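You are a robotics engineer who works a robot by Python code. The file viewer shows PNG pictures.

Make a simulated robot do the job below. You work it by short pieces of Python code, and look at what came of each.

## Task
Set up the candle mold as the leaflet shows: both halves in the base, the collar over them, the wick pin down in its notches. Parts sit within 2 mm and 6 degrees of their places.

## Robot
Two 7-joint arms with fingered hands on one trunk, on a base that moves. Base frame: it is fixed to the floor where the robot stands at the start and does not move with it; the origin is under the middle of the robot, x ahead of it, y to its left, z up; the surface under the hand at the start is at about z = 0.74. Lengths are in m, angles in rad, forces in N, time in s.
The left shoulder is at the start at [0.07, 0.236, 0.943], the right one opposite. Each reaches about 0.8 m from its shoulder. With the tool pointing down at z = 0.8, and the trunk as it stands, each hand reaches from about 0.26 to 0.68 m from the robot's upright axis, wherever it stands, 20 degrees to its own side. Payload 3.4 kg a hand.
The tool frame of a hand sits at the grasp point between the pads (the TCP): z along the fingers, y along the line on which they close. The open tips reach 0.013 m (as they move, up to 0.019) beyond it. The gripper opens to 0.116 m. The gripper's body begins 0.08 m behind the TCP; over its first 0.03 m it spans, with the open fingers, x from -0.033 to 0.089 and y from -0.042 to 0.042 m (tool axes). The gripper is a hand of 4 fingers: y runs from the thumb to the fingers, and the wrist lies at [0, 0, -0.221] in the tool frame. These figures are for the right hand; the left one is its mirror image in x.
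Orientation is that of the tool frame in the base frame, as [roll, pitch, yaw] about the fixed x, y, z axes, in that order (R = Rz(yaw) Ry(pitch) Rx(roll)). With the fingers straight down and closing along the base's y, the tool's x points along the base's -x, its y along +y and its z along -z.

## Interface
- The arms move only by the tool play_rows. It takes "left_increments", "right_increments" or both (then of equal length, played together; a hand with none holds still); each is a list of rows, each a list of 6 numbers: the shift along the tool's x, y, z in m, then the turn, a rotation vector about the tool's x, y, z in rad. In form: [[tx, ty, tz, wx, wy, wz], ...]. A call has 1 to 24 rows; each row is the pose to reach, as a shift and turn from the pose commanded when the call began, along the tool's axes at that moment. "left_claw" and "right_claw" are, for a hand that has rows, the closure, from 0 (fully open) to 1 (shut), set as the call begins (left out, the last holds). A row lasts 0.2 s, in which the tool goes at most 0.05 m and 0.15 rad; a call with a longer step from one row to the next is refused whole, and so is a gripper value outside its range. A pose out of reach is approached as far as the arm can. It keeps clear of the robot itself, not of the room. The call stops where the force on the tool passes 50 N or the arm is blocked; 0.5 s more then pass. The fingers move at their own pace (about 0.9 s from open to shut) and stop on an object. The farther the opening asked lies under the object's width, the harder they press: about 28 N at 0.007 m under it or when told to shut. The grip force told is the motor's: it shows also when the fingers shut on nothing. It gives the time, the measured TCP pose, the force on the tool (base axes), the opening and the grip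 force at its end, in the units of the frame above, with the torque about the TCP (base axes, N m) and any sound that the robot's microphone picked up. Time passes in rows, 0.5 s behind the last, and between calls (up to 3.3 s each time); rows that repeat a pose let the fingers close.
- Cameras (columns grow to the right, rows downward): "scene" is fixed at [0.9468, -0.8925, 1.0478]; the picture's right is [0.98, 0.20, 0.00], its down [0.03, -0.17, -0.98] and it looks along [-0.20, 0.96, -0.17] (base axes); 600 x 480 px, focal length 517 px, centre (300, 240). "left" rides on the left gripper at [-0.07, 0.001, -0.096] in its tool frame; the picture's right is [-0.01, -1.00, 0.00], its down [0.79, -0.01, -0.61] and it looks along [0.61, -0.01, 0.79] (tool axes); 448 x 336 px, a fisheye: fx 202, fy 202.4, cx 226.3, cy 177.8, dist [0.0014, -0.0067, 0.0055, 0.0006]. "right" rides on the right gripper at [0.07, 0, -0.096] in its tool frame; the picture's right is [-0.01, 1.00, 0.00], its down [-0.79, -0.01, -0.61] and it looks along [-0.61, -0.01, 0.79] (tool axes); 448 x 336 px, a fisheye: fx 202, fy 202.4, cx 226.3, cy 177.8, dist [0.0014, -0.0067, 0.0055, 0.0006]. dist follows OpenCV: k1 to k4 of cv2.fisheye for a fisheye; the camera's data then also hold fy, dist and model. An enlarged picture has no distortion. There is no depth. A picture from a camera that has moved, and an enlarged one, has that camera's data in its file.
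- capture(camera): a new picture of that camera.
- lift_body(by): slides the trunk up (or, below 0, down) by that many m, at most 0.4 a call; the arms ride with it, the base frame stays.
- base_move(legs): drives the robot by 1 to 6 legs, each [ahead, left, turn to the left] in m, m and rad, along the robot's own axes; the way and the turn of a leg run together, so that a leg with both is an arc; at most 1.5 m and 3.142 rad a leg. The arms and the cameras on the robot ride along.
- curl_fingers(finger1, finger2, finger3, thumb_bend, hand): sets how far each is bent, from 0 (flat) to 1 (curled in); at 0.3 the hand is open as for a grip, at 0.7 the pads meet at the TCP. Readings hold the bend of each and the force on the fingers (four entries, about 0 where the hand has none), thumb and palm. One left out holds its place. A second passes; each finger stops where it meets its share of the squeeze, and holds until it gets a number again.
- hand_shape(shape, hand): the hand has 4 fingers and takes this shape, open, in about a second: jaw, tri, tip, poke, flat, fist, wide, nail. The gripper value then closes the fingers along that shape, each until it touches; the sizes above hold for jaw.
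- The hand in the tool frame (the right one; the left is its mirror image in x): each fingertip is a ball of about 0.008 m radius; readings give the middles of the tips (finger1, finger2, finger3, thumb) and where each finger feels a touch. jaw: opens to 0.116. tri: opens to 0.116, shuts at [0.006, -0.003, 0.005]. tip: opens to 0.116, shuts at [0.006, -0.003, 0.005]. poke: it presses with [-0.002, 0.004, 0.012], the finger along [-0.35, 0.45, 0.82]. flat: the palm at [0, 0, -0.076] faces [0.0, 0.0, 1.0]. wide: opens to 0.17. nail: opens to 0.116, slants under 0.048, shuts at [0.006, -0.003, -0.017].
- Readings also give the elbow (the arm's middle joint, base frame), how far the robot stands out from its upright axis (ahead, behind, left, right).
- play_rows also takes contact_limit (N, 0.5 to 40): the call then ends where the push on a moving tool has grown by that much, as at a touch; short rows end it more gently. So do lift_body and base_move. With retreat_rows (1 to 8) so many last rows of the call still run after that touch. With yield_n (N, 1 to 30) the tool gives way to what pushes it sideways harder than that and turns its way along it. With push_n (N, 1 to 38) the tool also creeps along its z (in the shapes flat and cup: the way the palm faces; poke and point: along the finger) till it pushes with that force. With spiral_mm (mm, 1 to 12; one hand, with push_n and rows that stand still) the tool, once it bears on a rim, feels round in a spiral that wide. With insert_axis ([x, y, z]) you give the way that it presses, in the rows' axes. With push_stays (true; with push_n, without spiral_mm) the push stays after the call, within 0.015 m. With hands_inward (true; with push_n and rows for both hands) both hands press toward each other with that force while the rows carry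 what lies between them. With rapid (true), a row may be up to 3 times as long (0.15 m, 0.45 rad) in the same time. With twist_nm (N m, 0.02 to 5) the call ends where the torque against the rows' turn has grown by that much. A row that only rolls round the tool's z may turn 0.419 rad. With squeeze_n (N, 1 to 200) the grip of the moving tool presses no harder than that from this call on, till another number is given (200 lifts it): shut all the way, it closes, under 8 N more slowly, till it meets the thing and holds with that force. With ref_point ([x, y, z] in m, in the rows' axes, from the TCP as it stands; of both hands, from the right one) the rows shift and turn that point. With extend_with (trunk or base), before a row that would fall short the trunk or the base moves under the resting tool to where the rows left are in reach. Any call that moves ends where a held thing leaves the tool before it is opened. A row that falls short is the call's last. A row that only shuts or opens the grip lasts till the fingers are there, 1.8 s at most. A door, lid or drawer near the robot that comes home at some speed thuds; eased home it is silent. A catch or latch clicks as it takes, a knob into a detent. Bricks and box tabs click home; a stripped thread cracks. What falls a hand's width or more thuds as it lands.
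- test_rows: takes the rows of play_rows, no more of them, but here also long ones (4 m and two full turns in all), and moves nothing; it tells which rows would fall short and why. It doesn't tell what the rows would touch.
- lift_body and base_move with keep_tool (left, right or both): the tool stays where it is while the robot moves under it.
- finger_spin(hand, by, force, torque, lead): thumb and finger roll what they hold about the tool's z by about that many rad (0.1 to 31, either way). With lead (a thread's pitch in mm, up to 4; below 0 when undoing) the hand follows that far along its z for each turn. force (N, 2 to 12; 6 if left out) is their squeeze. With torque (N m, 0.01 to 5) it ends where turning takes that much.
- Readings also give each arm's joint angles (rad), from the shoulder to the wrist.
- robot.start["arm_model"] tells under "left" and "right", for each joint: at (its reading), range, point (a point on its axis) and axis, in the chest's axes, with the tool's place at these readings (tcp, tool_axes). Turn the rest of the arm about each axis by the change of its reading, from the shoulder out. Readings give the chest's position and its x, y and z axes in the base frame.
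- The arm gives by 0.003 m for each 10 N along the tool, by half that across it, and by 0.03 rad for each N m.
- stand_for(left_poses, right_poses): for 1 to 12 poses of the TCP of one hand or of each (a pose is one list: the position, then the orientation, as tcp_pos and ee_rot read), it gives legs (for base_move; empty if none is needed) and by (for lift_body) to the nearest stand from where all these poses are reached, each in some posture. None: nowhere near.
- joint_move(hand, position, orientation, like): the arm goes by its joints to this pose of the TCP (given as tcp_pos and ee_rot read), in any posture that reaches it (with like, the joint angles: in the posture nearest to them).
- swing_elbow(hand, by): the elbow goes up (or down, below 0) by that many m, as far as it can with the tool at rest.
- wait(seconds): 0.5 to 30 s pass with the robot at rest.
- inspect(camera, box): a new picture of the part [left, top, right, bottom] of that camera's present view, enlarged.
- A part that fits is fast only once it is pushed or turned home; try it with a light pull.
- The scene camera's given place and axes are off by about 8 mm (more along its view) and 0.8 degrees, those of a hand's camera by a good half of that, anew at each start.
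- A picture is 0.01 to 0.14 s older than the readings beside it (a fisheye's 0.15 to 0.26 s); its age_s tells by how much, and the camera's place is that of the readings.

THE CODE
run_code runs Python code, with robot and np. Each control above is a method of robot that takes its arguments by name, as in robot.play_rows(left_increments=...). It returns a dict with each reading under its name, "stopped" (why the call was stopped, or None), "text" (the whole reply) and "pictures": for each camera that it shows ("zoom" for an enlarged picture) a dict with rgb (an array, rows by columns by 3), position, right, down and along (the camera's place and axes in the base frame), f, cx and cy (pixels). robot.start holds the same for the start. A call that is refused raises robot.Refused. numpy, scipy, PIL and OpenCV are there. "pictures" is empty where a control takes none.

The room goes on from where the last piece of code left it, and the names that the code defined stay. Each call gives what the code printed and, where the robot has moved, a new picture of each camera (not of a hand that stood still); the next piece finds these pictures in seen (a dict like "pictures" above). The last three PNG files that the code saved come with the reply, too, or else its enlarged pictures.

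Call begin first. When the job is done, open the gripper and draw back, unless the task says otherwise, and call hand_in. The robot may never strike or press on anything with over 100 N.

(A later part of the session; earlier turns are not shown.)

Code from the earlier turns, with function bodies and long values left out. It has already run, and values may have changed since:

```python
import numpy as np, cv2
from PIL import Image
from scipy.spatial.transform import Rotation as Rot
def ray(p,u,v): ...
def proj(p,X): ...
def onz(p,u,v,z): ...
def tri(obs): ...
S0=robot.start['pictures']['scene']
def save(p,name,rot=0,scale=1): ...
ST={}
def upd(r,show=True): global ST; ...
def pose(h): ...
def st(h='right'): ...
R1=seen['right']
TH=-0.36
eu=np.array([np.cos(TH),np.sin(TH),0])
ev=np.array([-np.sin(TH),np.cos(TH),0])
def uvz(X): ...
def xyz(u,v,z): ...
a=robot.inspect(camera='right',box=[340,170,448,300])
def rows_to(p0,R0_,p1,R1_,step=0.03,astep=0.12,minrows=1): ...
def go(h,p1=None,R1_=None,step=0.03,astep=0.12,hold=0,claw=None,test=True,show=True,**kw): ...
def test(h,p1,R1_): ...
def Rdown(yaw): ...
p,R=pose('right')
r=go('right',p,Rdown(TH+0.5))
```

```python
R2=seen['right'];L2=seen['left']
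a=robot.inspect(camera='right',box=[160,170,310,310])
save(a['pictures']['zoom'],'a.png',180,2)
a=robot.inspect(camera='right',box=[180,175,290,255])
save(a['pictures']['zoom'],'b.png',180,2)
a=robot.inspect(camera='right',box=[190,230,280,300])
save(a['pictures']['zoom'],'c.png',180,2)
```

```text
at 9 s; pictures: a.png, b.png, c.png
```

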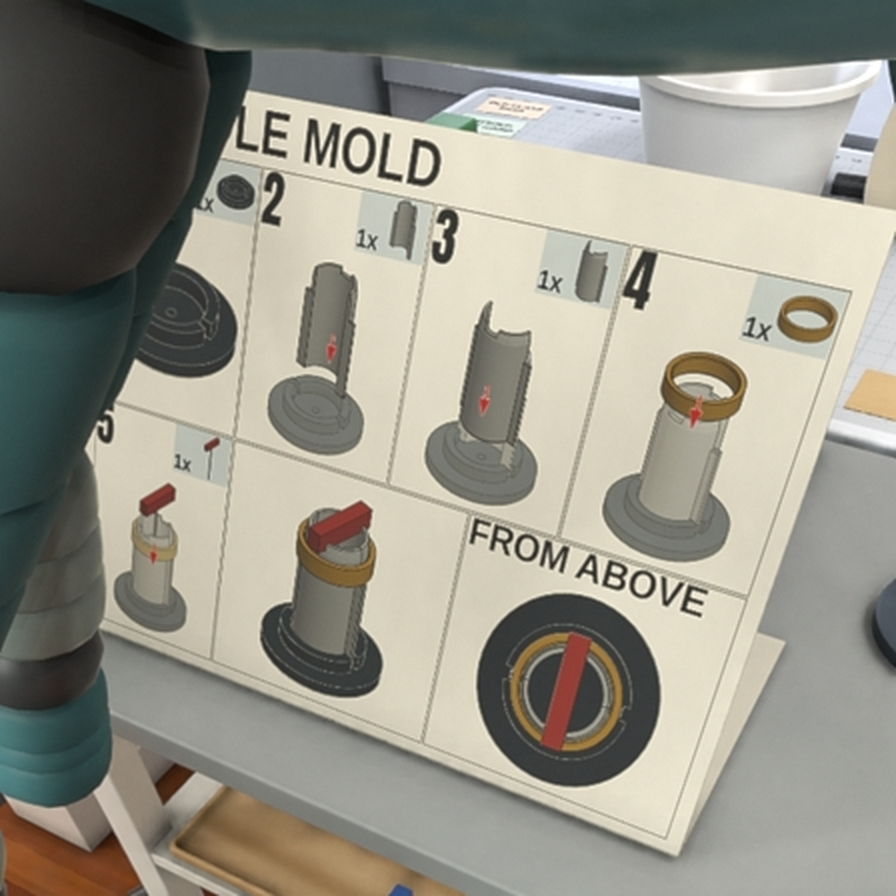

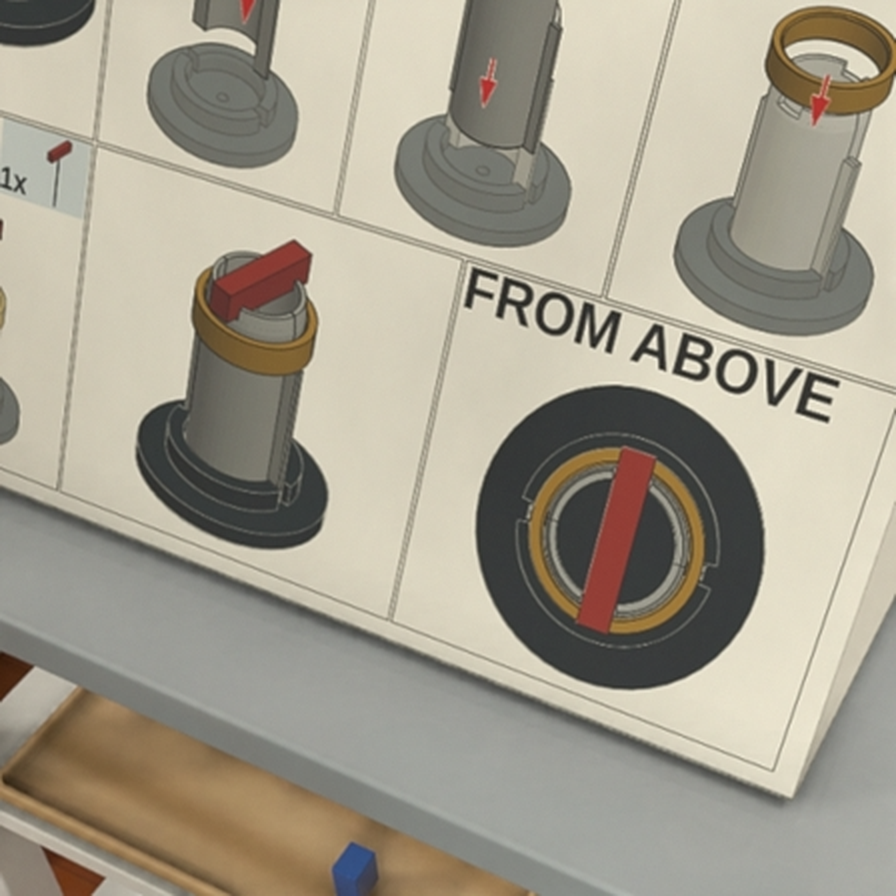

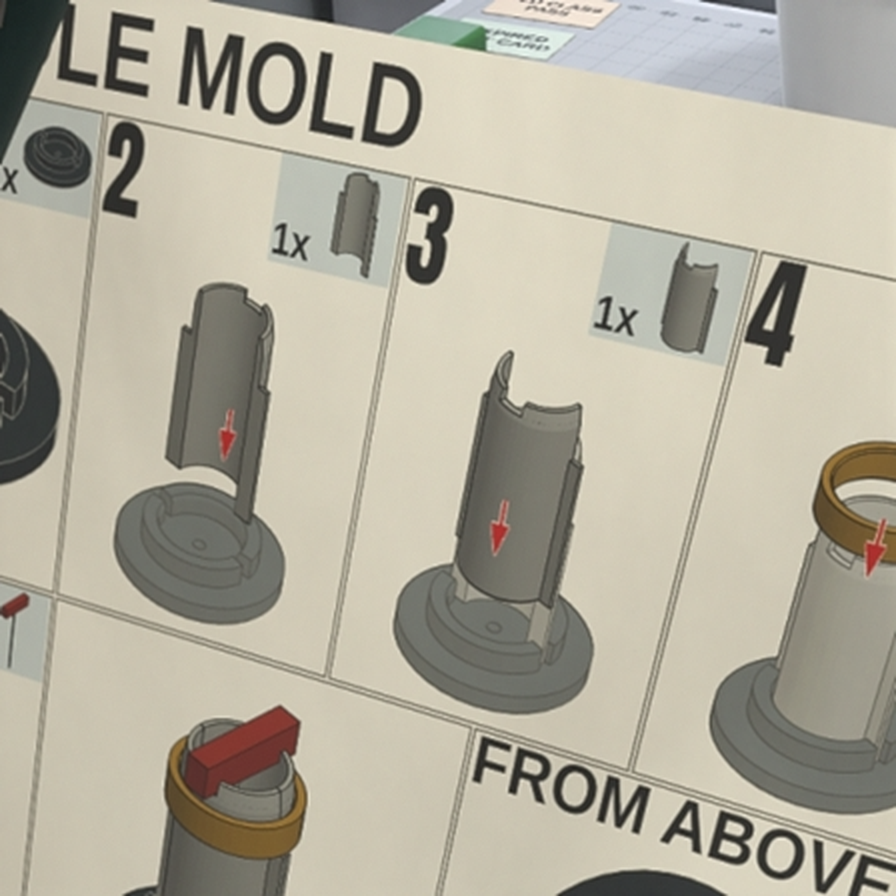

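```python
AM=robot.start['arm_model']
def fk(q,h='right'):
    m=AM[h]; T=np.eye(4); pts=[]
    for i in range(7):
        a=np.array(m['axis'][i]);a=a/np.linalg.norm(a);p=np.array(m['point'][i])
        pts.append(T[:3,:3]@p+T[:3,3])
        Ri=Rot.from_rotvec(a*(q[i]-m['at'][i])).as_matrix()
        Ti=np.eye(4);Ti[:3,:3]=Ri;Ti[:3,3]=p-Ri@p
        T=T@Ti
    tcp=T[:3,:3]@np.array(m['tcp'])+T[:3,3]
    Rt=T[:3,:3]@np.array(m['tool_axes']).T
    return tcp,Rt,np.array(pts)
def chest():
    return np.array(ST['chest position']),np.array(ST['chest axes']).T
cp,cR=chest(); t,Rt,pts=fk(ST['right_joint angles'])
print(cp+cR@t,ST['right_tcp_pos'],Rot.from_matrix(cR@Rt).as_euler('xyz'),cp+cR@pts[3],ST['right_elbow'])
from scipy.optimize import least_squares
def ik(p,R,cp,cR,q0,h='right',up=0.02):
    rg=np.array(AM[h]['range'])
    pc=cR.T@(p-cp);Rc=cR.T@R.as_matrix()
    def f(q):
        t,Rt,pts=fk(q,h)
        return np.r_[(t-pc)*10,Rot.from_matrix(Rt@Rc.T).as_rotvec()*2,0.01*(q-q0),up*(0.3-pts[3][2])]
    s=least_squares(f,np.clip(q0,rg[:,0]+.02,rg[:,1]-.02),bounds=(rg[:,0]+.01,rg[:,1]-.01))
    t,Rt,pts=fk(s.x,h)
    return s.x,np.linalg.norm(t-pc),np.array([cp+cR@x for x in pts])
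tg=dict(base=(0.72,0.03,0.84),baseH=(0.72,0.03,0.96),pin=(0.817,0.241,0.84),h1=(0.85,0.296,0.84),h2=(0.776,0.322,0.84),collar=(0.82,0.456,0.76))
for hd,ru,rv,cz in [(90,0.13,0.1,1.2),(90,0.13,0.0,1.2)]:
    cp=xyz(ru,rv,cz);cR=Rot.from_euler('z',TH+np.radians(hd)).as_matrix()
    print(hd,ru,rv,cz)
    for n,x in tg.items():
        q,e,pts=ik(xyz(*x),Rdown(TH+0.5),cp,cR,np.array([1.5,1.2,-1.5,1.0,0,1.3,1.5]))
        print('  ',n,q.round(2),round(e,4),uvz(pts[3]).round(2))
for uv in [(207,150),(289,150)]:
    print(uvz(onz(L2,*uv,0.2)),uvz(onz(L2,*uv,0.25)))
print('easel top',[uvz(tri(o)[0]) for o in [[(S0,205,173),(R2,159,290)]]],tri([(S0,205,173),(R2,159,290)]))
```

```text
[0.2389 0.0122 1.0764] [0.2417, 0.0115, 1.0749] [-3.1408  0.0017 -3.0011] [-0.0093 -0.1195  1.179 ] [-0.0088, -0.1184, 1.1761]
90 0.13 0.1 1.2
   base [ 0.69  2.37 -2.2   1.8  -0.51  0.42  1.1 ] 0.0 [0.57 0.04 1.33]
   baseH [ 0.16  2.56 -2.01  1.91  0.14  0.63  0.59] 0.0 [0.54 0.12 1.41]
   pin [ 0.74  1.98 -1.69  1.4  -0.95  0.8   1.78] 0.0 [0.63 0.11 1.26]
   h1 [ 0.92  1.79 -1.69  1.12 -1.05  0.99  1.8 ] 0.0 [0.64 0.14 1.22]
   h2 [ 0.88  1.9  -1.6   1.51 -1.26  0.92  2.14] 0.0 [0.63 0.12 1.24]
   collar [ 1.01  0.99 -2.11  0.21 -0.59  1.1   1.7 ] 0.0006 [0.58 0.3  1.1 ]
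90 0.13 0.0 1.2
   base [ 0.43  2.26 -1.86  1.9  -0.61  0.36  1.46] 0.0 [ 0.59 -0.    1.34]
   baseH [-0.44  2.56 -1.65  2.02  0.76  0.73  0.38] 0.0002 [0.54 0.15 1.39]
   pin [ 0.99  1.77 -1.64  1.24 -1.22  1.02  2.01] 0.0 [0.64 0.04 1.21]
   h1 [ 1.3   1.49 -1.9   0.81 -1.15  1.14  1.87] 0.0 [0.64 0.11 1.18]
   h2 [ 1.21  1.61 -1.7   1.24 -1.38  1.11  2.23] 0.0 [0.64 0.08 1.19]
   collar [ 1.1   0.88 -2.1   0.2  -0.73  0.99  1.85] 0.0289 [0.56 0.23 1.1 ]
[-0.1677  0.4925  0.2   ] [-0.1394  0.4872  0.25  ]
[-0.1599  0.0151  0.2   ] [-0.132   0.0336  0.25  ]
easel top [array([0.6175, 0.1346, 1.0112])] (array([ 0.6254, -0.0915,  1.0112]), [0.0024, 0.0024])
at 9 s; pictures: none, as the robot has not moved
```

```python
r=upd(robot.lift_body(by=0.2))
def base_uv():
    x,y,h=ST['robot x, y, heading'];return uvz(np.array([x,y,0]))[:2],h-TH
print(base_uv())
(u,v),h=base_uv()
r=upd(robot.base_move(legs=[[-0.05-u,0.0-v,0.0],[0,0,np.pi/2]]))
print(base_uv(),r['stands out'])
st()
```

```text
t 12.3 stopped: None
(array([-0.1821,  0.2575]), -0.0030000000000000027)
t 18.0 stopped: None
(array([-0.054 ,  0.0057]), 1.5670000000000002) [0.611, 0.263, 0.315, 0.445]
  tcp_pos [0.249, 0.3443, 1.2748];  ee_rot [3.141, -0.003, -1.432];  ft_force [0.6, -0.9, -0.1];  torque [-0.04, -0.01, 0.01];  grip_width 0.1163;  grip_force 0.1;  finger forces [0.0, 0.0, 0.0, 0.0, 0.0, 0.0];  joint angles [2.503, 0.623, -1.831, 1.524, -0.831, 1.906, 1.995];  elbow [0.3799, 0.0945, 1.3764]; base [-0.0485, 0.0243, 1.207] chest [-0.0459, 0.0241, 1.1917]
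at 18 s; pictures: scene, right, left
```

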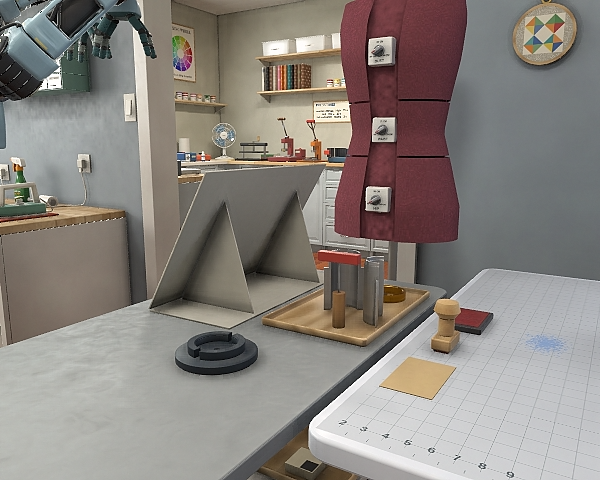

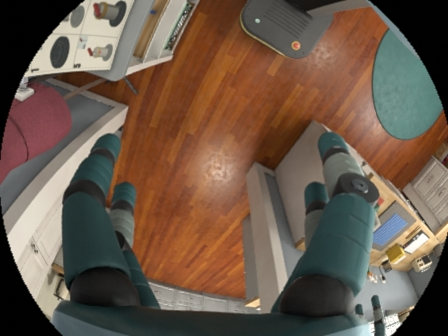

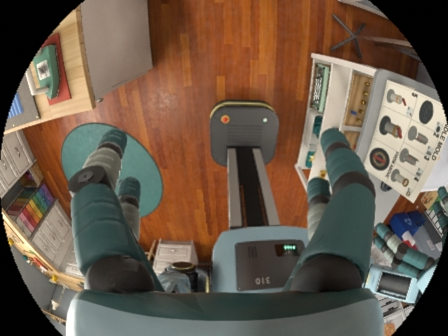

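```python
r=upd(robot.base_move(legs=[[0,-0.17,0.0]]))
print(base_uv(),r['stands out'])
st()
a=robot.inspect(camera='left',box=[220,70,340,190])
save(a['pictures']['zoom'],'a.png',0,2)
```

```text
t 19.4 stopped: None
(array([0.1174, 0.0052]), 1.5670000000000002) [0.611, 0.263, 0.308, 0.452]
  tcp_pos [0.4131, 0.2814, 1.2747];  ee_rot [3.137, 0.002, -1.431];  ft_force [0.9, 0.1, 1.0];  torque [0.01, 0.05, -0.04];  grip_width 0.1163;  grip_force 0.1;  finger forces [0.0, 0.0, 0.1, 0.1, 0.0, 0.0];  joint angles [2.503, 0.616, -1.831, 1.52, -0.829, 1.904, 1.998];  elbow [0.5387, 0.0342, 1.3791]; base [0.1117, -0.0365, 1.207] chest [0.1211, -0.0393, 1.1915]
at 19 s; pictures: scene, right, left, a.png
```

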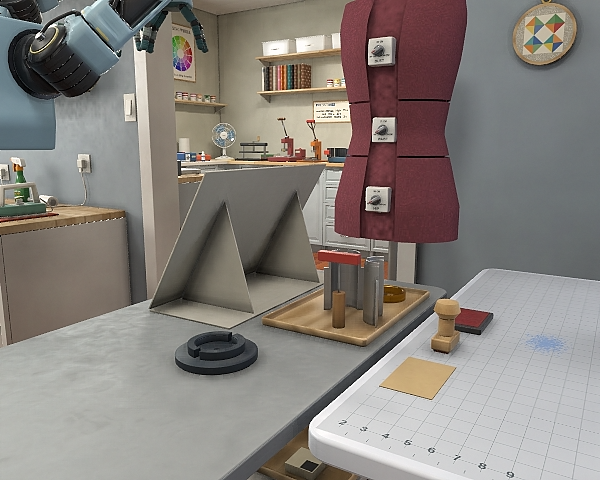

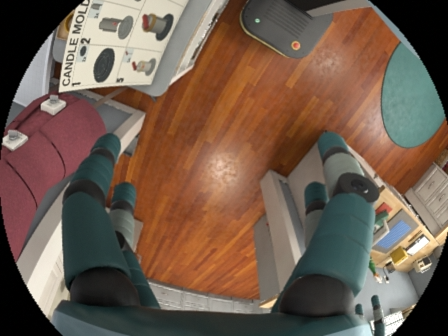

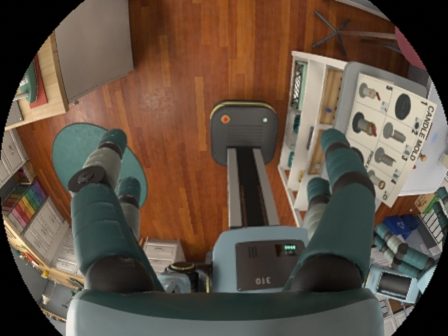

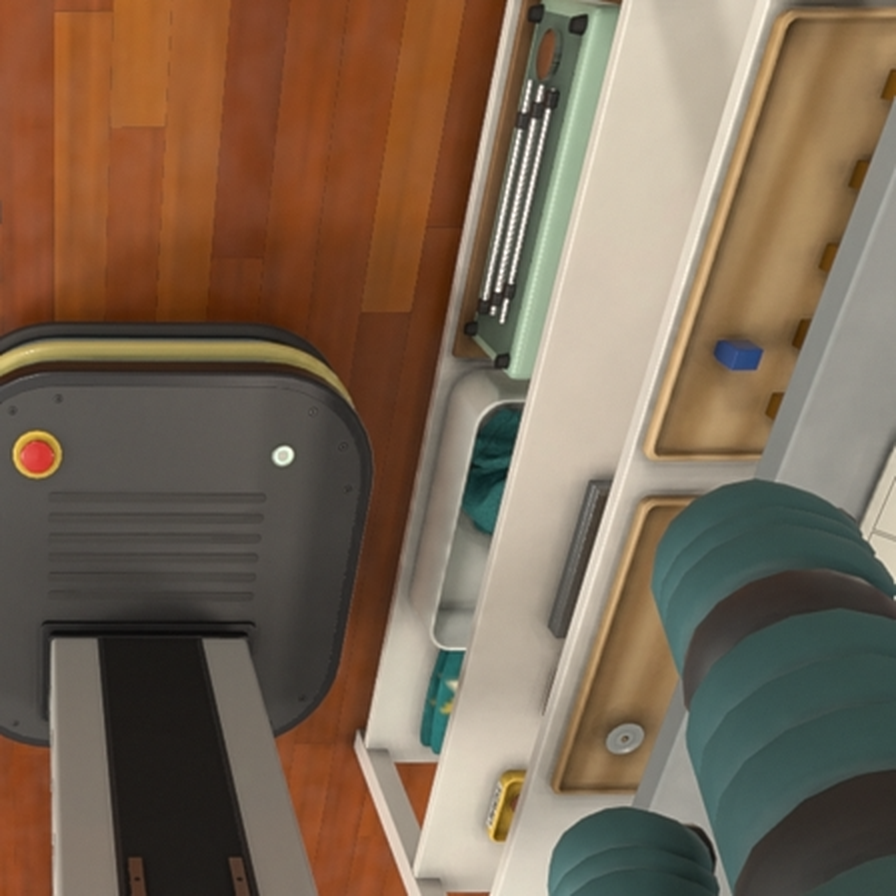

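```python
p1=xyz(0.55,0.3,1.22);R1_=Rdown(TH+1.2)
print(test('right',p1,R1_))
r=go('right',p1,R1_,step=0.035);st()
p1=xyz(0.72,0.08,1.1);R1_=Rdown(TH+0.6)
print(test('right',p1,R1_))
r=go('right',p1,R1_,step=0.035);st()
print(uvz(np.array(ST['right_elbow'])))
```

```text
right hand would fall short: row 4, 5, 6 (row 4: joint 1, 6 at its end (1 is at the shoulder); short by 0.007 m and 0.017 rad; another posture of the arm reaches the last pose; with extend_with the robot looks for a place from which the rows are in reach)
right fingertips at the last pose, as now bent (base frame): [[0.555, 0.118, 1.216], [0.58, 0.147, 1.216], [0.678, 0.058, 1.216], [0.653, 0.03, 1.216]]
t 21.4 stopped: None
  err mm [-77.2  71.   18.7] deg [-0.08  0.09 17.68] F [0.4, 0.3, -1.2]
  tcp_pos [0.5432, 0.158, 1.2387];  ee_rot [3.141, -0.002, -1.993];  ft_force [0.4, 0.3, -1.2];  torque [0.02, 0.0, 0.01];  grip_width 0.1163;  grip_force 0.1;  finger forces [0.0, 0.1, 0.0, 0.1, 0.0, 0.0];  joint angles [2.958, 1.162, -2.269, 1.869, -0.927, 2.019, 2.299];  elbow [0.5987, -0.1051, 1.3156]; base [0.1117, -0.0365, 1.207] chest [0.1143, -0.037, 1.1896]
right hand would fall short: row 1, 2, 3, 4, 5, 6, 7, 8 (row 1: joint 1, 6 at its end (1 is at the shoulder); short by 0.049 m and 0.105 rad; another posture of the arm reaches the last pose; with extend_with the robot looks for a place from which the rows are in reach)
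right fingertips at the last pose, as now bent (base frame): [[0.668, -0.118, 1.095], [0.705, -0.109, 1.096], [0.736, -0.237, 1.095], [0.699, -0.246, 1.095]]
t 21.9 stopped: None
  err mm [-158.1  336.2  138.7] deg [-0.15  0.03 52.06] F [0.2, 0.4, -0.3]
  tcp_pos [0.5439, 0.1574, 1.2387];  ee_rot [-3.14, -0.002, -1.993];  ft_force [0.2, 0.4, -0.3];  torque [0.01, -0.02, -0.03];  grip_width 0.1163;  grip_force 0.1;  finger forces [0.0, 0.0, 0.0, 0.1, 0.0, 0.0];  joint angles [2.957, 1.162, -2.271, 1.871, -0.929, 2.018, 2.3];  elbow [0.5987, -0.1051, 1.3156]; base [0.1117, -0.0365, 1.207] chest [0.1143, -0.037, 1.1897]
[0.5973 0.1125 1.3156]
at 22 s; pictures: scene, right, left
```

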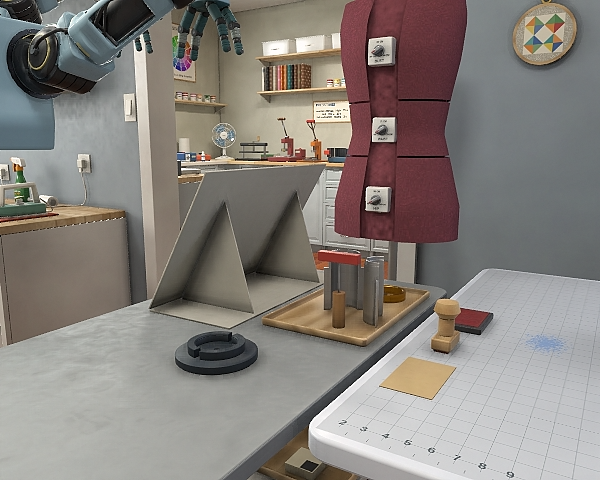

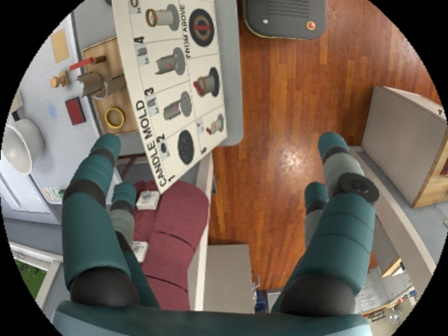

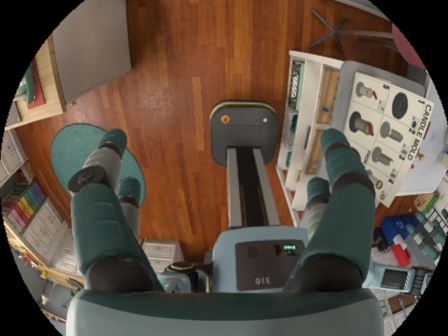

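```python
def go(h,p1=None,R1_=None,step=0.03,astep=0.12,hold=0,claw=None,check=True,show=True,**kw):
    p0,R0_=pose(h)
    p1=p0 if p1 is None else np.array(p1,float); R1_=R0_ if R1_ is None else R1_
    if check:
        t=test(h,p1,R1_)
        if 'every row is in reach' not in t: raise Exception('not played: '+t)
    rows=rows_to(p0,R0_,p1,R1_,step,astep)
    if len(rows)+hold>24:
        f=(24-hold)/len(rows)*0.95
        w=(R0_.inv()*R1_).as_rotvec()
        r=go(h,p0+(p1-p0)*f,R0_*Rot.from_rotvec(w*f),step,astep,0,claw,False,show,**kw)
        if r['stopped']: return r
        return go(h,p1,R1_,step,astep,hold,None,False,show,**kw)
    rows+= [rows[-1]]*hold
    args={h+'_increments':rows}
    if claw is not None: args[h+'_claw']=claw
    r=upd(robot.play_rows(**args,**kw),show)
    p,R=pose(h)
    if show: print('  err mm',((p-p1)*1000).round(1),'deg',np.degrees((R*R1_.inv()).as_rotvec()).round(2),'F',r[h+'_ft_force'])
    return r
cp,cR=chest();q0=np.array(ST['right_joint angles'])
pt=xyz(0.74,0.08,1.12)
for qi in [q0,np.array([1.8,1.6,-1.5,1.5,-1.3,1.5,2.0]),np.array([1.2,1.8,-1.2,1.6,-1.3,1.3,2.0])]:
    q,e,pts=ik(pt,Rdown(TH+0.7),cp,cR,qi,up=0.005)
    print(q.round(2),e,uvz(pts[3]))
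    for s in np.linspace(0,1,6):
        t,Rt,pts=fk(q0+(q-q0)*s);print('    ',uvz(cp+cR@t).round(3),uvz(cp+cR@pts[3]).round(3))
```

```text
[ 1.52  2.44 -1.09  1.76 -1.44  2.    1.79] 9.974360189589761e-06 [ 0.5506 -0.1211  1.2125]
     [0.452 0.336 1.238] [0.599 0.113 1.313]
     [0.484 0.351 1.194] [0.623 0.113 1.243]
     [0.54  0.34  1.144] [0.631 0.075 1.185]
     [0.613 0.29  1.099] [0.622 0.011 1.155]
     [0.687 0.198 1.081] [ 0.595 -0.062  1.164]
     [0.74 0.08 1.12] [ 0.551 -0.121  1.213]
[ 1.52  2.44 -1.09  1.76 -1.44  2.    1.79] 3.945859150593202e-06 [ 0.5506 -0.1211  1.2125]
     [0.452 0.336 1.238] [0.599 0.113 1.313]
     [0.484 0.351 1.194] [0.623 0.113 1.243]
     [0.54  0.34  1.144] [0.631 0.075 1.185]
     [0.613 0.29  1.099] [0.622 0.011 1.155]
     [0.687 0.198 1.081] [ 0.595 -0.062  1.164]
     [0.74 0.08 1.12] [ 0.551 -0.121  1.213]
[ 1.24  2.56 -1.11  1.76 -1.25  1.78  1.74] 3.619548332144806e-06 [ 0.5279 -0.1271  1.2703]
     [0.452 0.336 1.238] [0.599 0.113 1.313]
     [0.476 0.353 1.178] [0.624 0.113 1.236]
     [0.527 0.34  1.116] [0.631 0.065 1.176]
     [0.601 0.285 1.065] [ 0.616 -0.011  1.159]
     [0.68  0.188 1.056] [ 0.582 -0.085  1.194]
     [0.74 0.08 1.12] [ 0.528 -0.127  1.27 ]
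at 22 s; pictures: none, as the robot has not moved
```

```python
r=upd(robot.lift_body(by=0.15))
cp,cR=chest();q0=np.array(ST['right_joint angles'])
pt=xyz(0.76,0.08,1.22);Rt_=Rdown(TH+0.7)
q,e,pts=ik(pt,Rt_,cp,cR,np.array([1.2,1.8,-1.2,1.6,-1.3,1.3,2.0]),up=0.004)
print(q.round(2),e,uvz(pts[3]))
for s in np.linspace(0,1,6):
    t,Rt,pts=fk(q0+(q-q0)*s);print('    ',uvz(cp+cR@t).round(3),uvz(cp+cR@pts[3]).round(3))
r=upd(robot.joint_move(hand='right',position=list(pt),orientation=list(Rt_.as_euler('xyz')),like=list(q)))
st()
```

```text
t 24.5 stopped: None
[ 1.23  2.54 -1.27  1.75 -1.28  1.62  1.69] 3.326247816384419e-06 [ 0.5336 -0.123   1.4194]
     [0.454 0.337 1.389] [0.601 0.113 1.464]
     [0.475 0.361 1.32 ] [0.626 0.114 1.387]
     [0.524 0.352 1.249] [0.632 0.068 1.327]
     [0.599 0.3   1.187] [ 0.618 -0.007  1.309]
     [0.685 0.2   1.165] [ 0.585 -0.081  1.343]
     [0.76 0.08 1.22] [ 0.534 -0.123  1.419]
t 28.0 stopped: None
  tcp_pos [0.7398, -0.193, 1.2208];  ee_rot [3.138, -0.001, -2.804];  ft_force [-0.2, 0.5, 0.6];  torque [0.02, 0.02, 0.0];  grip_width 0.1163;  grip_force 0.0;  finger forces [0.1, 0.1, 0.1, 0.0, 0.1, 0.0];  joint angles [1.183, 2.553, -1.276, 1.742, -1.239, 1.585, 1.677];  elbow [0.4508, -0.2997, 1.4265]; base [0.1117, -0.0365, 1.207] chest [0.1153, -0.0383, 1.3409]
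at 28 s; pictures: scene, right, left
```

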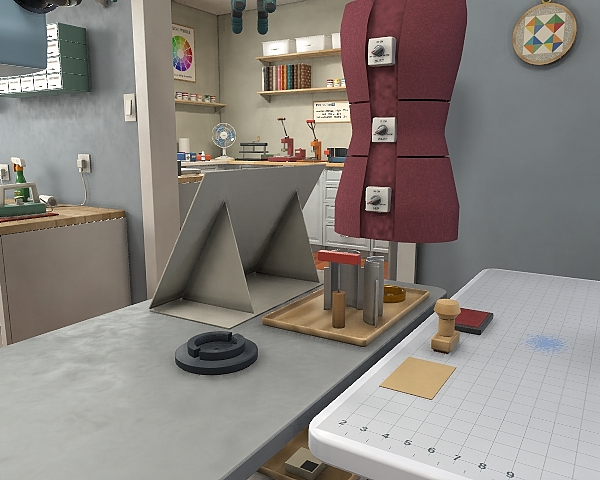

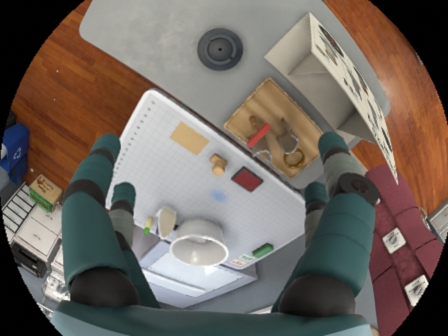

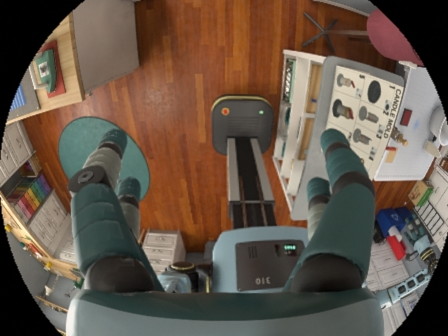

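```python
r=upd(robot.lift_body(by=-0.15))
r=go('right',xyz(0.80,0.14,0.97),Rdown(TH+1.2));st()
print(uvz(np.array(ST['right_elbow'])))
VIEWS={}
def zoom(cam,X,half,name=None,rot=0,scale=2,pic=None):
    p=pic if pic is not None else robot.capture(camera=cam)['pictures'][cam]
    u,v=proj(p,X)[0]
    H,W=p['rgb'].shape[:2]
    hw=half if cam!='scene' else half*1.25
    b=[int(round(max(0,u-hw))),int(round(max(0,v-half))),int(round(min(W,u+hw))),int(round(min(H,v+half)))]
    z=robot.inspect(camera=cam,box=b)['pictures']['zoom']
    z['tcp']=pose('right')
    if name:
        VIEWS[name]=z; save(z,name+'.png',rot,scale)
    return z
z=zoom('right',xyz(0.81,0.30,0.79),50,'t1')
z=zoom('right',xyz(0.72,0.03,0.75),45,'b1')
```

```text
t 30.4 stopped: None
t 32.1 stopped: None
  err mm [-0.  -1.2  1.6] deg [-0.1  -0.11  0.21] F [0.1, -0.5, -0.4]
  tcp_pos [0.798, -0.152, 0.9716];  ee_rot [-3.139, 0.0, -2.298];  ft_force [0.1, -0.5, -0.4];  torque [0.0, 0.01, -0.01];  grip_width 0.1163;  grip_force 0.1;  finger forces [0.0, 0.0, 0.0, 0.1, 0.0, 0.0];  joint angles [1.22, 2.265, -1.491, 1.578, -1.349, 1.379, 1.234];  elbow [0.5186, -0.2739, 1.2443]; base [0.1117, -0.0365, 1.207] chest [0.1137, -0.0394, 1.19]
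[ 0.5818 -0.0737  1.2443]
at 32 s; pictures: scene, right, left, t1.png, b1.png
```

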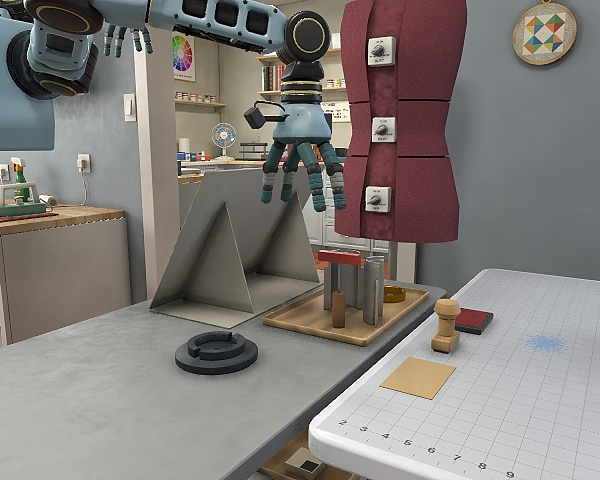

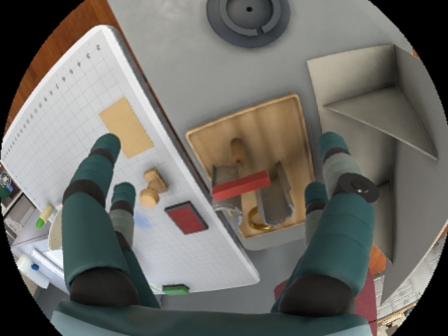

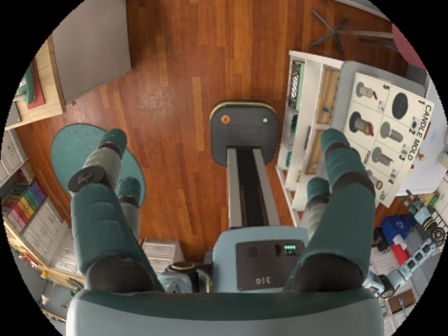

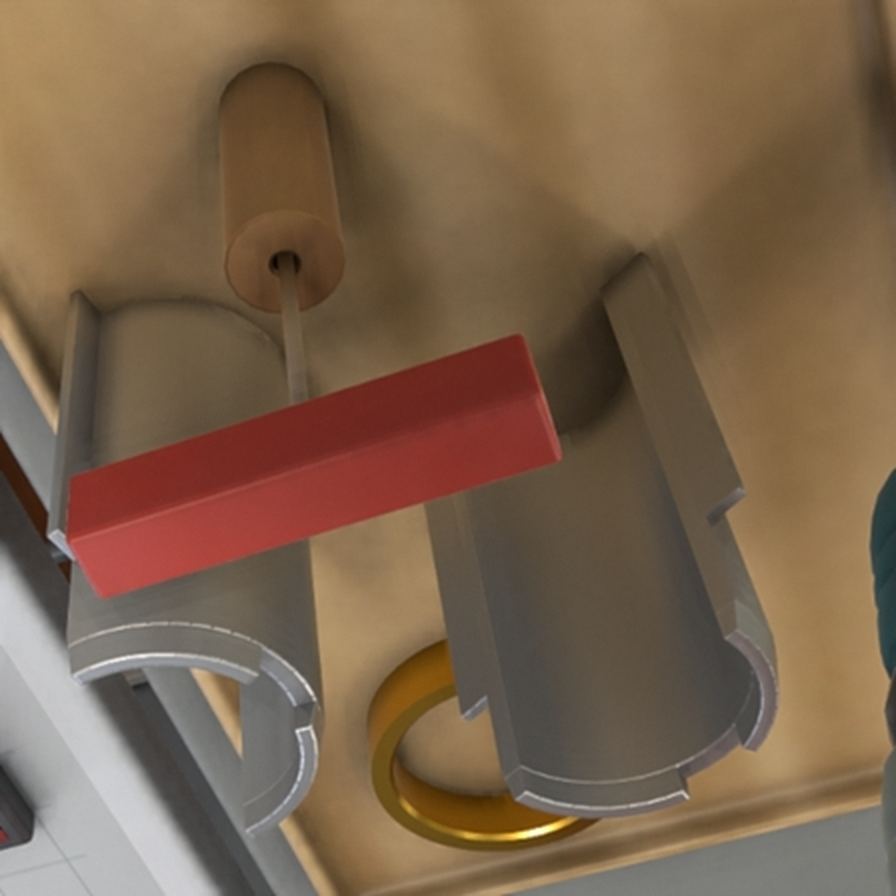

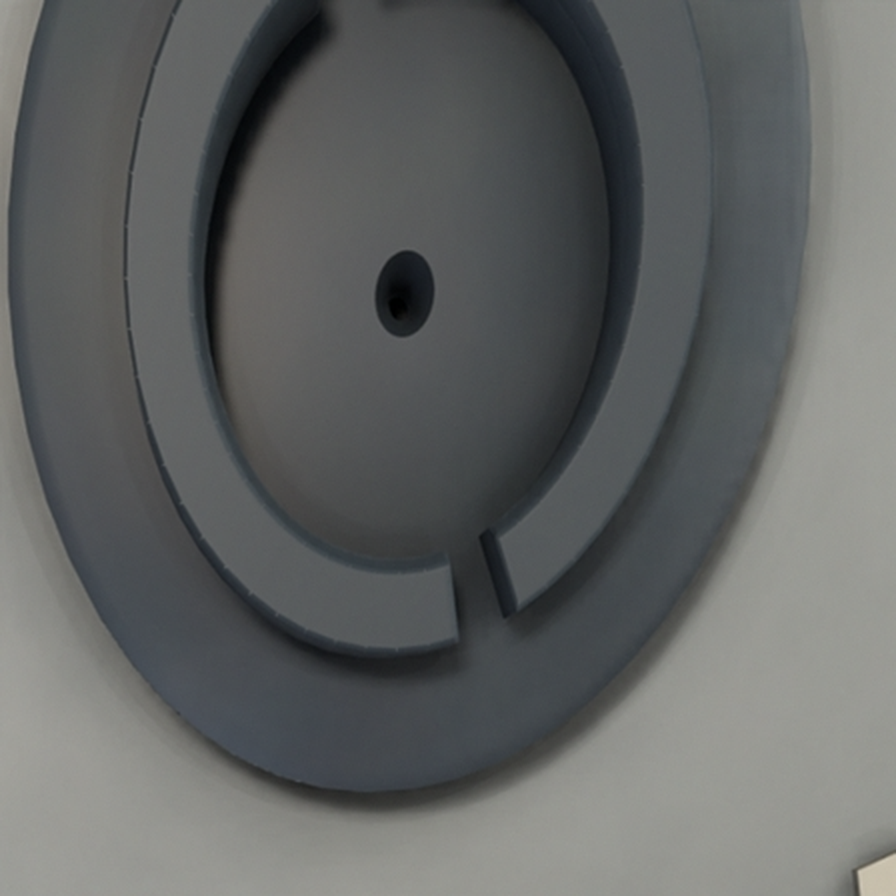

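```python
B0=xyz(0.72,0.03,0.755)
def zoom(cam,X,half,name=None,rot=0,scale=2,pic=None,sv=True):
    p=pic if pic is not None else robot.capture(camera=cam)['pictures'][cam]
    u,v=proj(p,X)[0]
    H,W=p['rgb'].shape[:2]
    hw=half if cam!='scene' else half*1.25
    b=[int(round(max(0,u-hw))),int(round(max(0,v-half))),int(round(min(W,u+hw))),int(round(min(H,v+half)))]
    z=robot.inspect(camera=cam,box=b)['pictures']['zoom']
    z['tcp']=pose('right'); z['cam']=cam; z['q']=list(ST['right_joint angles'])
    if name:
        VIEWS[name]=z
        if sv: save(z,name+'.png',rot,scale)
    return z
def settle(t=0.6): return upd(robot.wait(seconds=t),False)
def sheet(names,out,cols=3):
    ims=[VIEWS[n]['rgb'] if isinstance(n,str) else n for n in names]
    H=max(i.shape[0] for i in ims);W=max(i.shape[1] for i in ims)
    rows=(len(ims)+cols-1)//cols
    S=np.zeros((rows*H,cols*W,3),np.uint8)
    for k,i in enumerate(ims): S[k//cols*H:k//cols*H+i.shape[0],k%cols*W:k%cols*W+i.shape[1]]=i
    Image.fromarray(S).save(out)
r=go('right',xyz(0.73,0.02,0.90),Rdown(TH+1.2));st()
names=[]
for k,(yaw,z) in enumerate([(1.2,0.85),(0.3,0.84),(-0.4,0.86)]):
    go('right',xyz(0.73,0.02,z),Rdown(TH+yaw),astep=0.14);settle()
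    zoom('right',B0,50,'cb%d'%k,sv=False);names.append('cb%d'%k);st()
sheet(names,'s.png')
```

```text
t 33.9 stopped: None
  err mm [ 0.1  1.  -1.4] deg [-0.14 -0.15 -0.14] F [1.1, -0.1, 0.2]
  tcp_pos [0.6904, -0.2374, 0.8986];  ee_rot [-3.138, 0.0, -2.304];  ft_force [1.1, -0.1, 0.2];  torque [0.02, 0.02, 0.02];  grip_width 0.1163;  grip_force 0.0;  finger forces [0.0, 0.0, 0.0, 0.1, 0.0, 0.1];  joint angles [0.93, 2.566, -1.84, 1.902, -1.157, 0.845, 1.04];  elbow [0.4542, -0.285, 1.3114]; base [0.1117, -0.0365, 1.207] chest [0.1135, -0.0397, 1.1904]
t 35.6 stopped: None
  err mm [ 0.4  1.6 -0.3] deg [-0.02  0.14  0.03] F [0.6, 0.0, 0.2]
  tcp_pos [0.691, -0.2367, 0.8497];  ee_rot [3.14, -0.002, -2.301];  ft_force [1.0, -0.6, 1.2];  torque [0.0, -0.01, -0.02];  grip_width 0.1163;  grip_force 0.0;  finger forces [0.1, 0.1, 0.0, 0.1, 0.1, 0.1];  joint angles [0.92, 2.424, -1.965, 1.833, -1.14, 0.695, 1.035];  elbow [0.4914, -0.2746, 1.2963]; base [0.1117, -0.0365, 1.207] chest [0.1144, -0.0379, 1.1916]
t 38.1 stopped: None
  err mm [ 1.1 -1.4 -1.7] deg [-0.02  0.23  0.2 ] F [0.6, -0.6, -0.7]
  tcp_pos [0.6914, -0.2399, 0.8383];  ee_rot [-3.14, -0.003, 3.087];  ft_force [0.0, -0.1, 0.5];  torque [0.03, 0.01, -0.04];  grip_width 0.1163;  grip_force 0.0;  finger forces [0.0, 0.1, 0.0, 0.0, 0.1, 0.0];  joint angles [0.749, 2.339, -1.97, 1.815, -0.93, 0.555, 1.81];  elbow [0.5174, -0.2523, 1.3108]; base [0.1117, -0.0365, 1.207] chest [0.1146, -0.0378, 1.1921]
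t 40.4 stopped: None
  err mm [-0.4 -0.2  0. ] deg [ 0.03 -0.27 -0.32] F [-0.5, 0.6, 0.0]
  tcp_pos [0.69, -0.2386, 0.8598];  ee_rot [3.138, 0.003, 2.378];  ft_force [-1.2, 0.2, -0.8];  torque [0.02, 0.03, -0.01];  grip_width 0.1163;  grip_force 0.0;  finger forces [0.0, 0.0, 0.1, 0.1, 0.0, 0.1];  joint angles [0.583, 2.375, -1.897, 1.866, -0.738, 0.511, 2.393];  elbow [0.5147, -0.2322, 1.3392]; base [0.1117, -0.0365, 1.207] chest [0.1145, -0.0378, 1.1921]
at 41 s; pictures: scene, right, s.png
```

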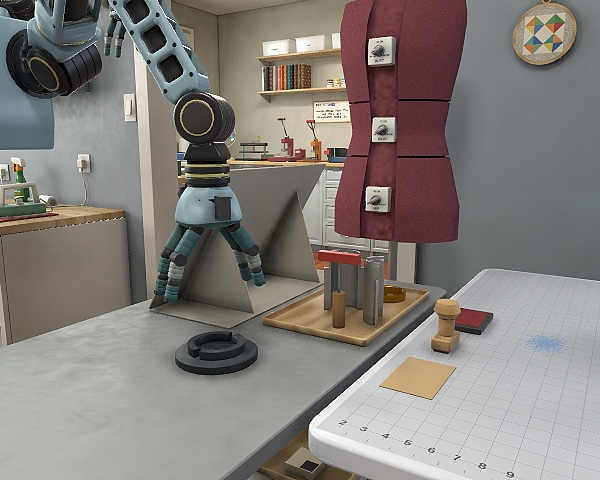

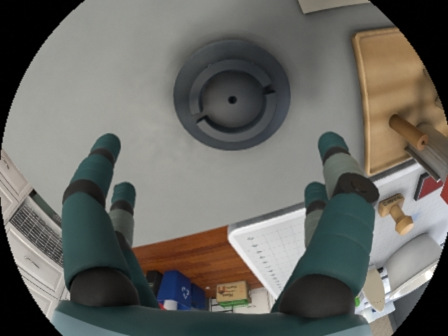

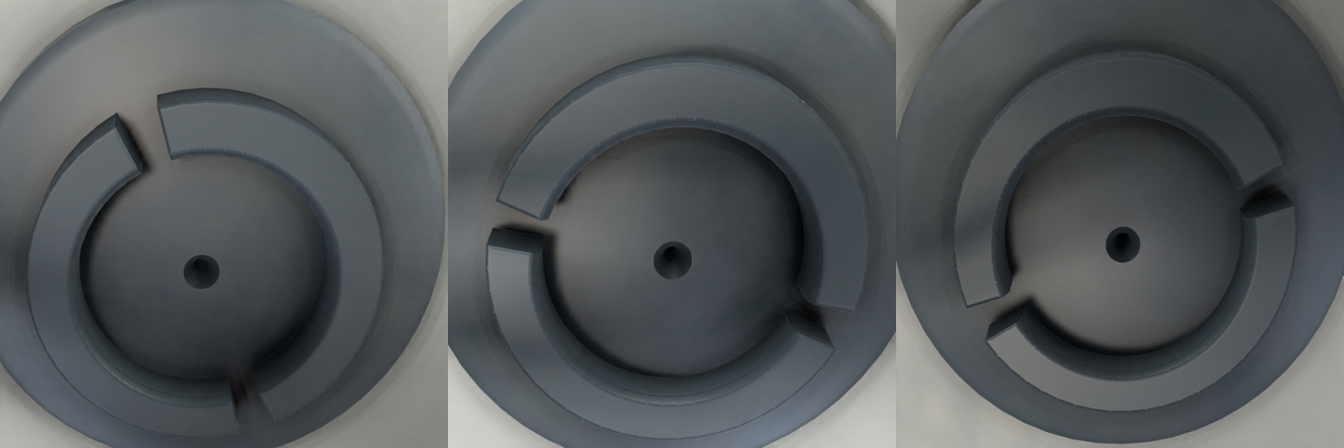

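```python
names=[]
def tilt(R,ax,ay): return R*Rot.from_rotvec([ax,ay,0])
zoom('right',B0,68,'cw2',sv=False)
plan=[(0.3,0.73,0.02,0.85,0.0,0.35),(0.8,0.73,0.02,0.85,0.3,0.0),(1.4,0.73,0.02,0.85,-0.3,0.0),(2.1,0.73,0.02,0.85,0,0),(2.9,0.72,0.02,0.85,0,0),(2.4,0.72,0.01,0.86,0,-0.3),(1.6,0.72,0.03,0.83,0,0.25),(1.2,0.72,0.03,0.81,0,0)]
for k,(yaw,u,v,z,ax,ay) in enumerate(plan):
    Rr=tilt(Rdown(TH+yaw),ax,ay)
    p=xyz(u,v,0.755)-Rr.apply([0,0,1])*(z-0.755)*0.6+np.array([0,0,(z-0.755)*0.4])
    try:
        go('right',p,Rr,astep=0.14);settle()
    except Exception as e:
        print(k,e);continue
    zoom('right',B0,50,'cb%d'%(k+3),sv=False);zoom('right',B0,72,'cw%d'%(k+3),sv=False);names.append('cw%d'%(k+3))
    print(uvz(np.array(ST['right_elbow'])),ST['right_joint angles'])
sheet(names,'s.png')
```

```text
t 42.7 stopped: None
  err mm [-0.9  1.9 -0. ] deg [ 0.14  0.05 -0.08] F [-0.2, 0.4, 0.3]
[ 0.6051 -0.0223  1.2598] [0.852, 2.108, -1.944, 1.374, -0.749, 1.117, 1.655]
t 45.3 stopped: None
  err mm [ 0.3 -0.9  0. ] deg [0.2  0.03 0.03] F [0.3, -0.5, 0.4]
[0.5767 0.0049 1.3458] [0.391, 2.309, -1.728, 2.087, -1.73, 0.449, 2.309]
t 47.7 stopped: None
  err mm [-0.3 -0.9  0.8] deg [ 0.19 -0.01 -0.2 ] F [0.8, 0.8, 0.3]
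[ 0.5826 -0.0752  1.2493] [1.119, 2.262, -2.047, 1.407, -0.836, 1.108, 0.496]
t 50.0 stopped: None
  err mm [-0.2  0.5  0.1] deg [ 0.22  0.07 -0.14] F [-0.2, 1.1, 0.4]
[ 0.5453 -0.0962  1.2911] [0.977, 2.452, -1.974, 1.843, -1.194, 0.728, 0.159]
t 52.4 stopped: None
  err mm [-1.   0.   0.3] deg [-0.33  0.29  0.09] F [0.4, 0.3, 0.6]
[ 0.5516 -0.0871  1.3026] [0.899, 2.443, -1.967, 1.885, -1.164, 0.67, -0.634]
t 54.6 stopped: None
  err mm [ 1.  -1.4  0.8] deg [-0.19 -0.38  0.3 ] F [0.2, -0.6, -0.1]
[ 0.5519 -0.1087  1.2613] [1.133, 2.435, -2.08, 1.518, -0.756, 0.998, -0.663]
t 57.3 stopped: None
  err mm [ 0.3  1.3 -0.4] deg [ 0.46  0.29 -0.13] F [-0.1, 0.8, -0.1]
[0.5994 0.0438 1.3188] [0.213, 2.173, -1.595, 1.861, -0.998, 0.525, 0.883]
t 59.4 stopped: None
  err mm [-1.1 -0.  -0.5] deg [-0.14 -0.07  0.03] F [1.0, -0.7, -0.4]
[ 0.5896 -0.0075  1.3065] [0.529, 2.204, -1.934, 1.834, -0.688, 0.361, 0.803]
at 60 s; pictures: scene, right, s.png
```

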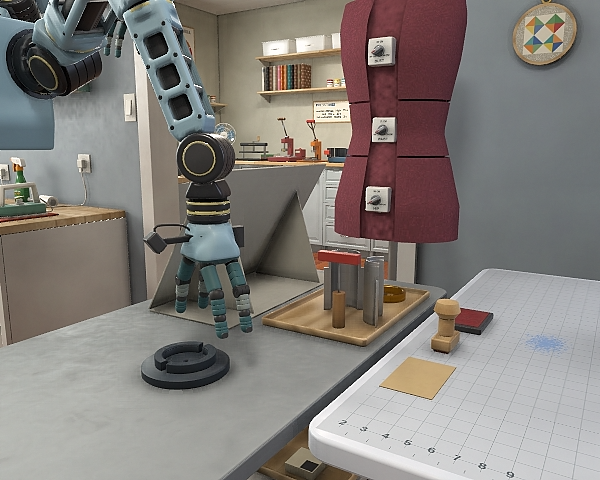

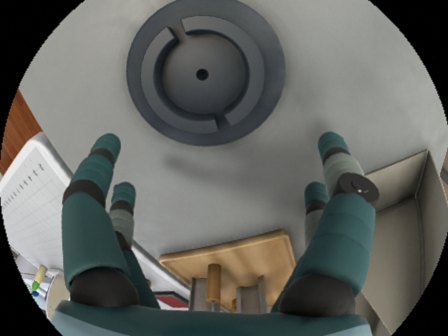

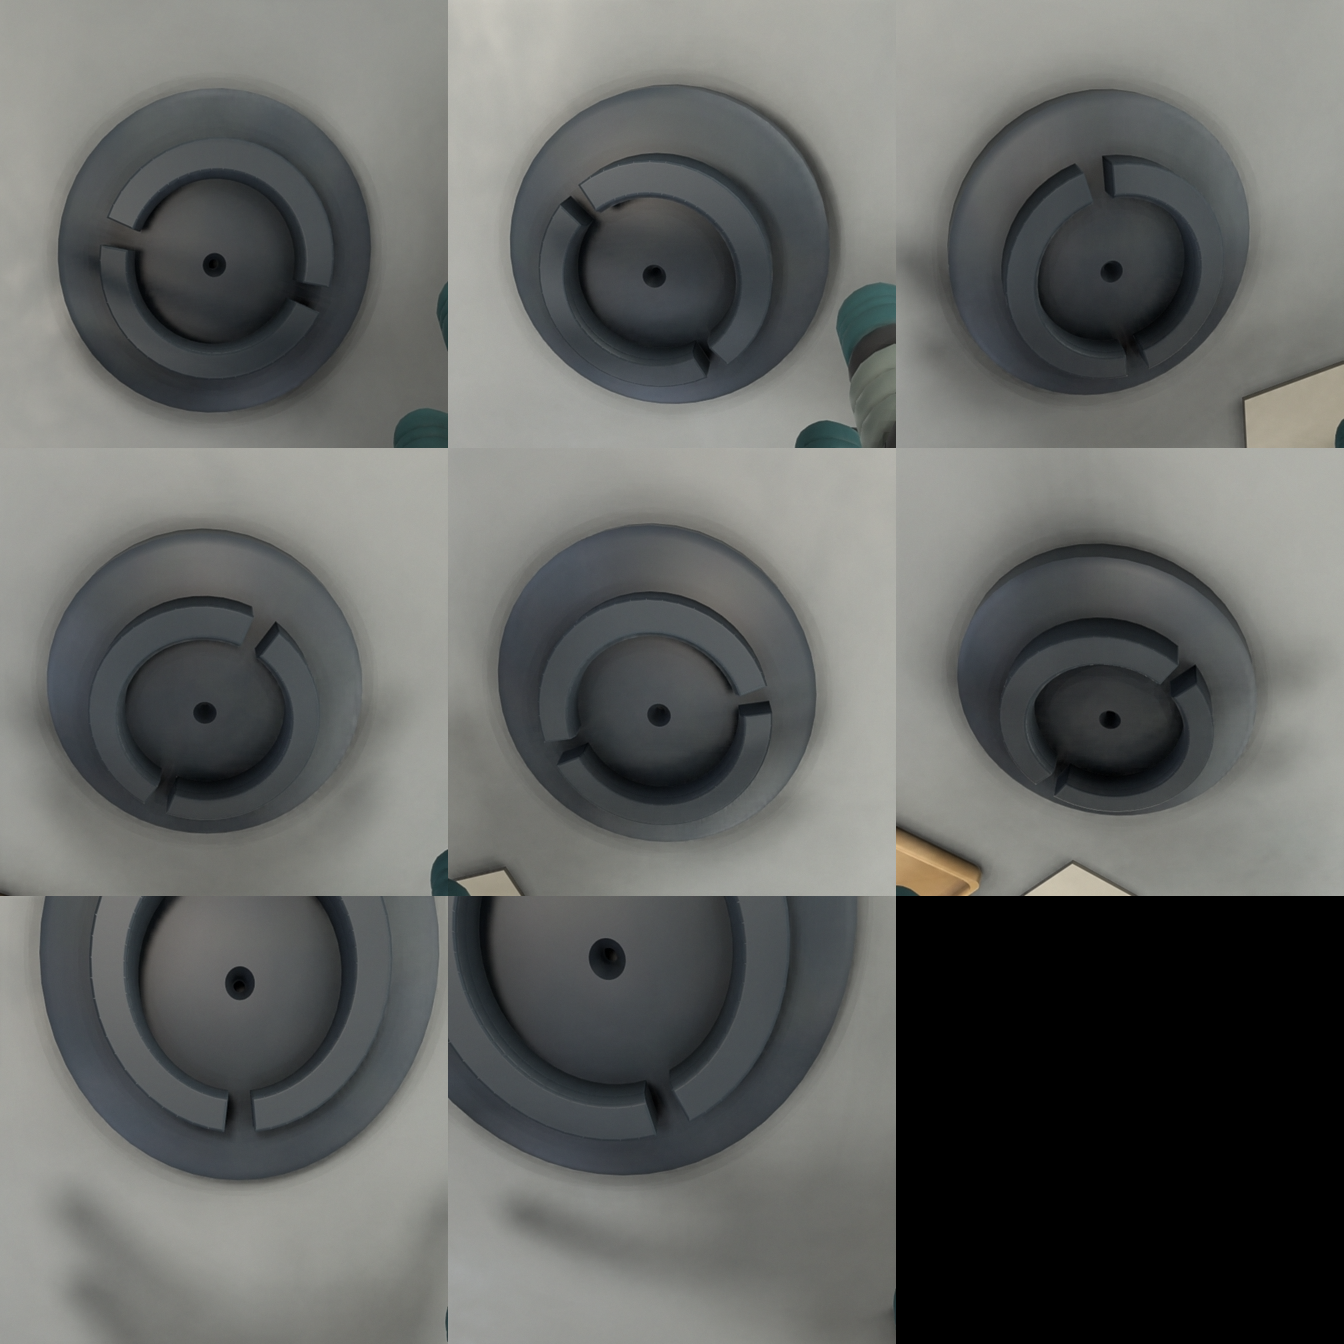

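```python
p,R=pose('right')
go('right',p+[0,0,0.06]);settle()
sc=robot.capture(camera='scene')['pictures']['scene']
d=np.abs(sc['rgb'].astype(int)-S0['rgb'].astype(int)).max(2)
save(np.clip(d*3,0,255).astype(np.uint8),'d.png')
def holec(p,guess=None,rad=30):
    g=cv2.GaussianBlur(p['rgb'].astype(np.float32).mean(2),(0,0),1.0)
    u,v=guess
    # fit ellipse to strongest radial gradient
    from scipy.ndimage import map_coordinates as mc
    c=np.array([u,v],float)
    for it in range(3):
        P=[]
        for a in np.linspace(0,2*np.pi,48,endpoint=False):
            rr=np.arange(rad*0.35,rad,0.25);dd=np.array([np.cos(a),np.sin(a)])
            pr=mc(g,[c[1]+rr*dd[1],c[0]+rr*dd[0]],order=1);gr=np.gradient(pr)
            P.append(c+rr[np.argmax(gr)]*dd)
        e=cv2.fitEllipse(np.array(P,np.float32));c=np.array(e[0])
    return c,e[1]
G={'cb0':(201,271,26),'cb1':(224,260,28),'cb2':(227,244,26),'cw3':(214,264,17),'cw4':(206,276,17),'cw5':(215,271,16),'cw6':(205,264,16),'cw7':(211,267,17),'cw8':(213,271,16),'cw9':(239,87,23),'cw10':(159,62,28)}
HC={}
for n,(u,v,rad) in G.items():
    HC[n],ax=holec(VIEWS[n],(u,v),rad);print(n,HC[n],np.round(ax,1),VIEWS[n]['f'],uvz(onz(VIEWS[n],*HC[n],0.75)))
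print(tri([(VIEWS[n],*HC[n]) for n in list(G)[:9]]))
print(tri([(VIEWS[n],*HC[n]) for n in list(G)[9:]]))
```

```text
t 61.1 stopped: None
  err mm [ 1.7  0.  -1.5] deg [0. 0. 0.] F [-0.1, 0.5, -0.5]
cb0 [201.1037 271.4092] [33.9 35.7] 782.5 [0.7259 0.0362 0.75  ]
cb1 [224.262 260.365] [36.1 38.9] 762.1 [0.7227 0.0334 0.75  ]
cb2 [226.5204 244.1837] [34.4 35.7] 734.2 [0.7194 0.0315 0.75  ]
cw3 [213.9579 264.5622] [23.  23.9] 514.2 [0.7225 0.0315 0.75  ]
cw4 [205.8559 275.8197] [22.  23.3] 497.8 [0.7252 0.0355 0.75  ]
cw5 [215.1833 271.0812] [20.  22.7] 515.3 [0.7244 0.0373 0.75  ]
cw6 [204.3503 264.3336] [21.4 22.7] 520.7 [0.7227 0.0395 0.75  ]
cw7 [210.4697 266.6865] [22.  23.7] 503.5 [0.719 0.041 0.75 ]
cw8 [213.4838 271.4667] [17.3 21.4] 496.1 [0.7217 0.0424 0.75  ]
cw9 [239.4554  86.7133] [29.6 33.5] 523.4 [ 0.7168 -0.0202  0.75  ]
cw10 [158.7551  62.5599] [36.2 42. ] 531.3 [ 0.7171 -0.0218  0.75  ]
(array([ 0.6888, -0.2221,  0.756 ]), [0.0026, 0.003, 0.0056, 0.0037, 0.0003, 0.0027, 0.0025, 0.0051, 0.0041])
(array([ 0.6638, -0.2724,  0.7464]), [0.0007, 0.0007])
at 62 s; pictures: scene, right, d.png
```

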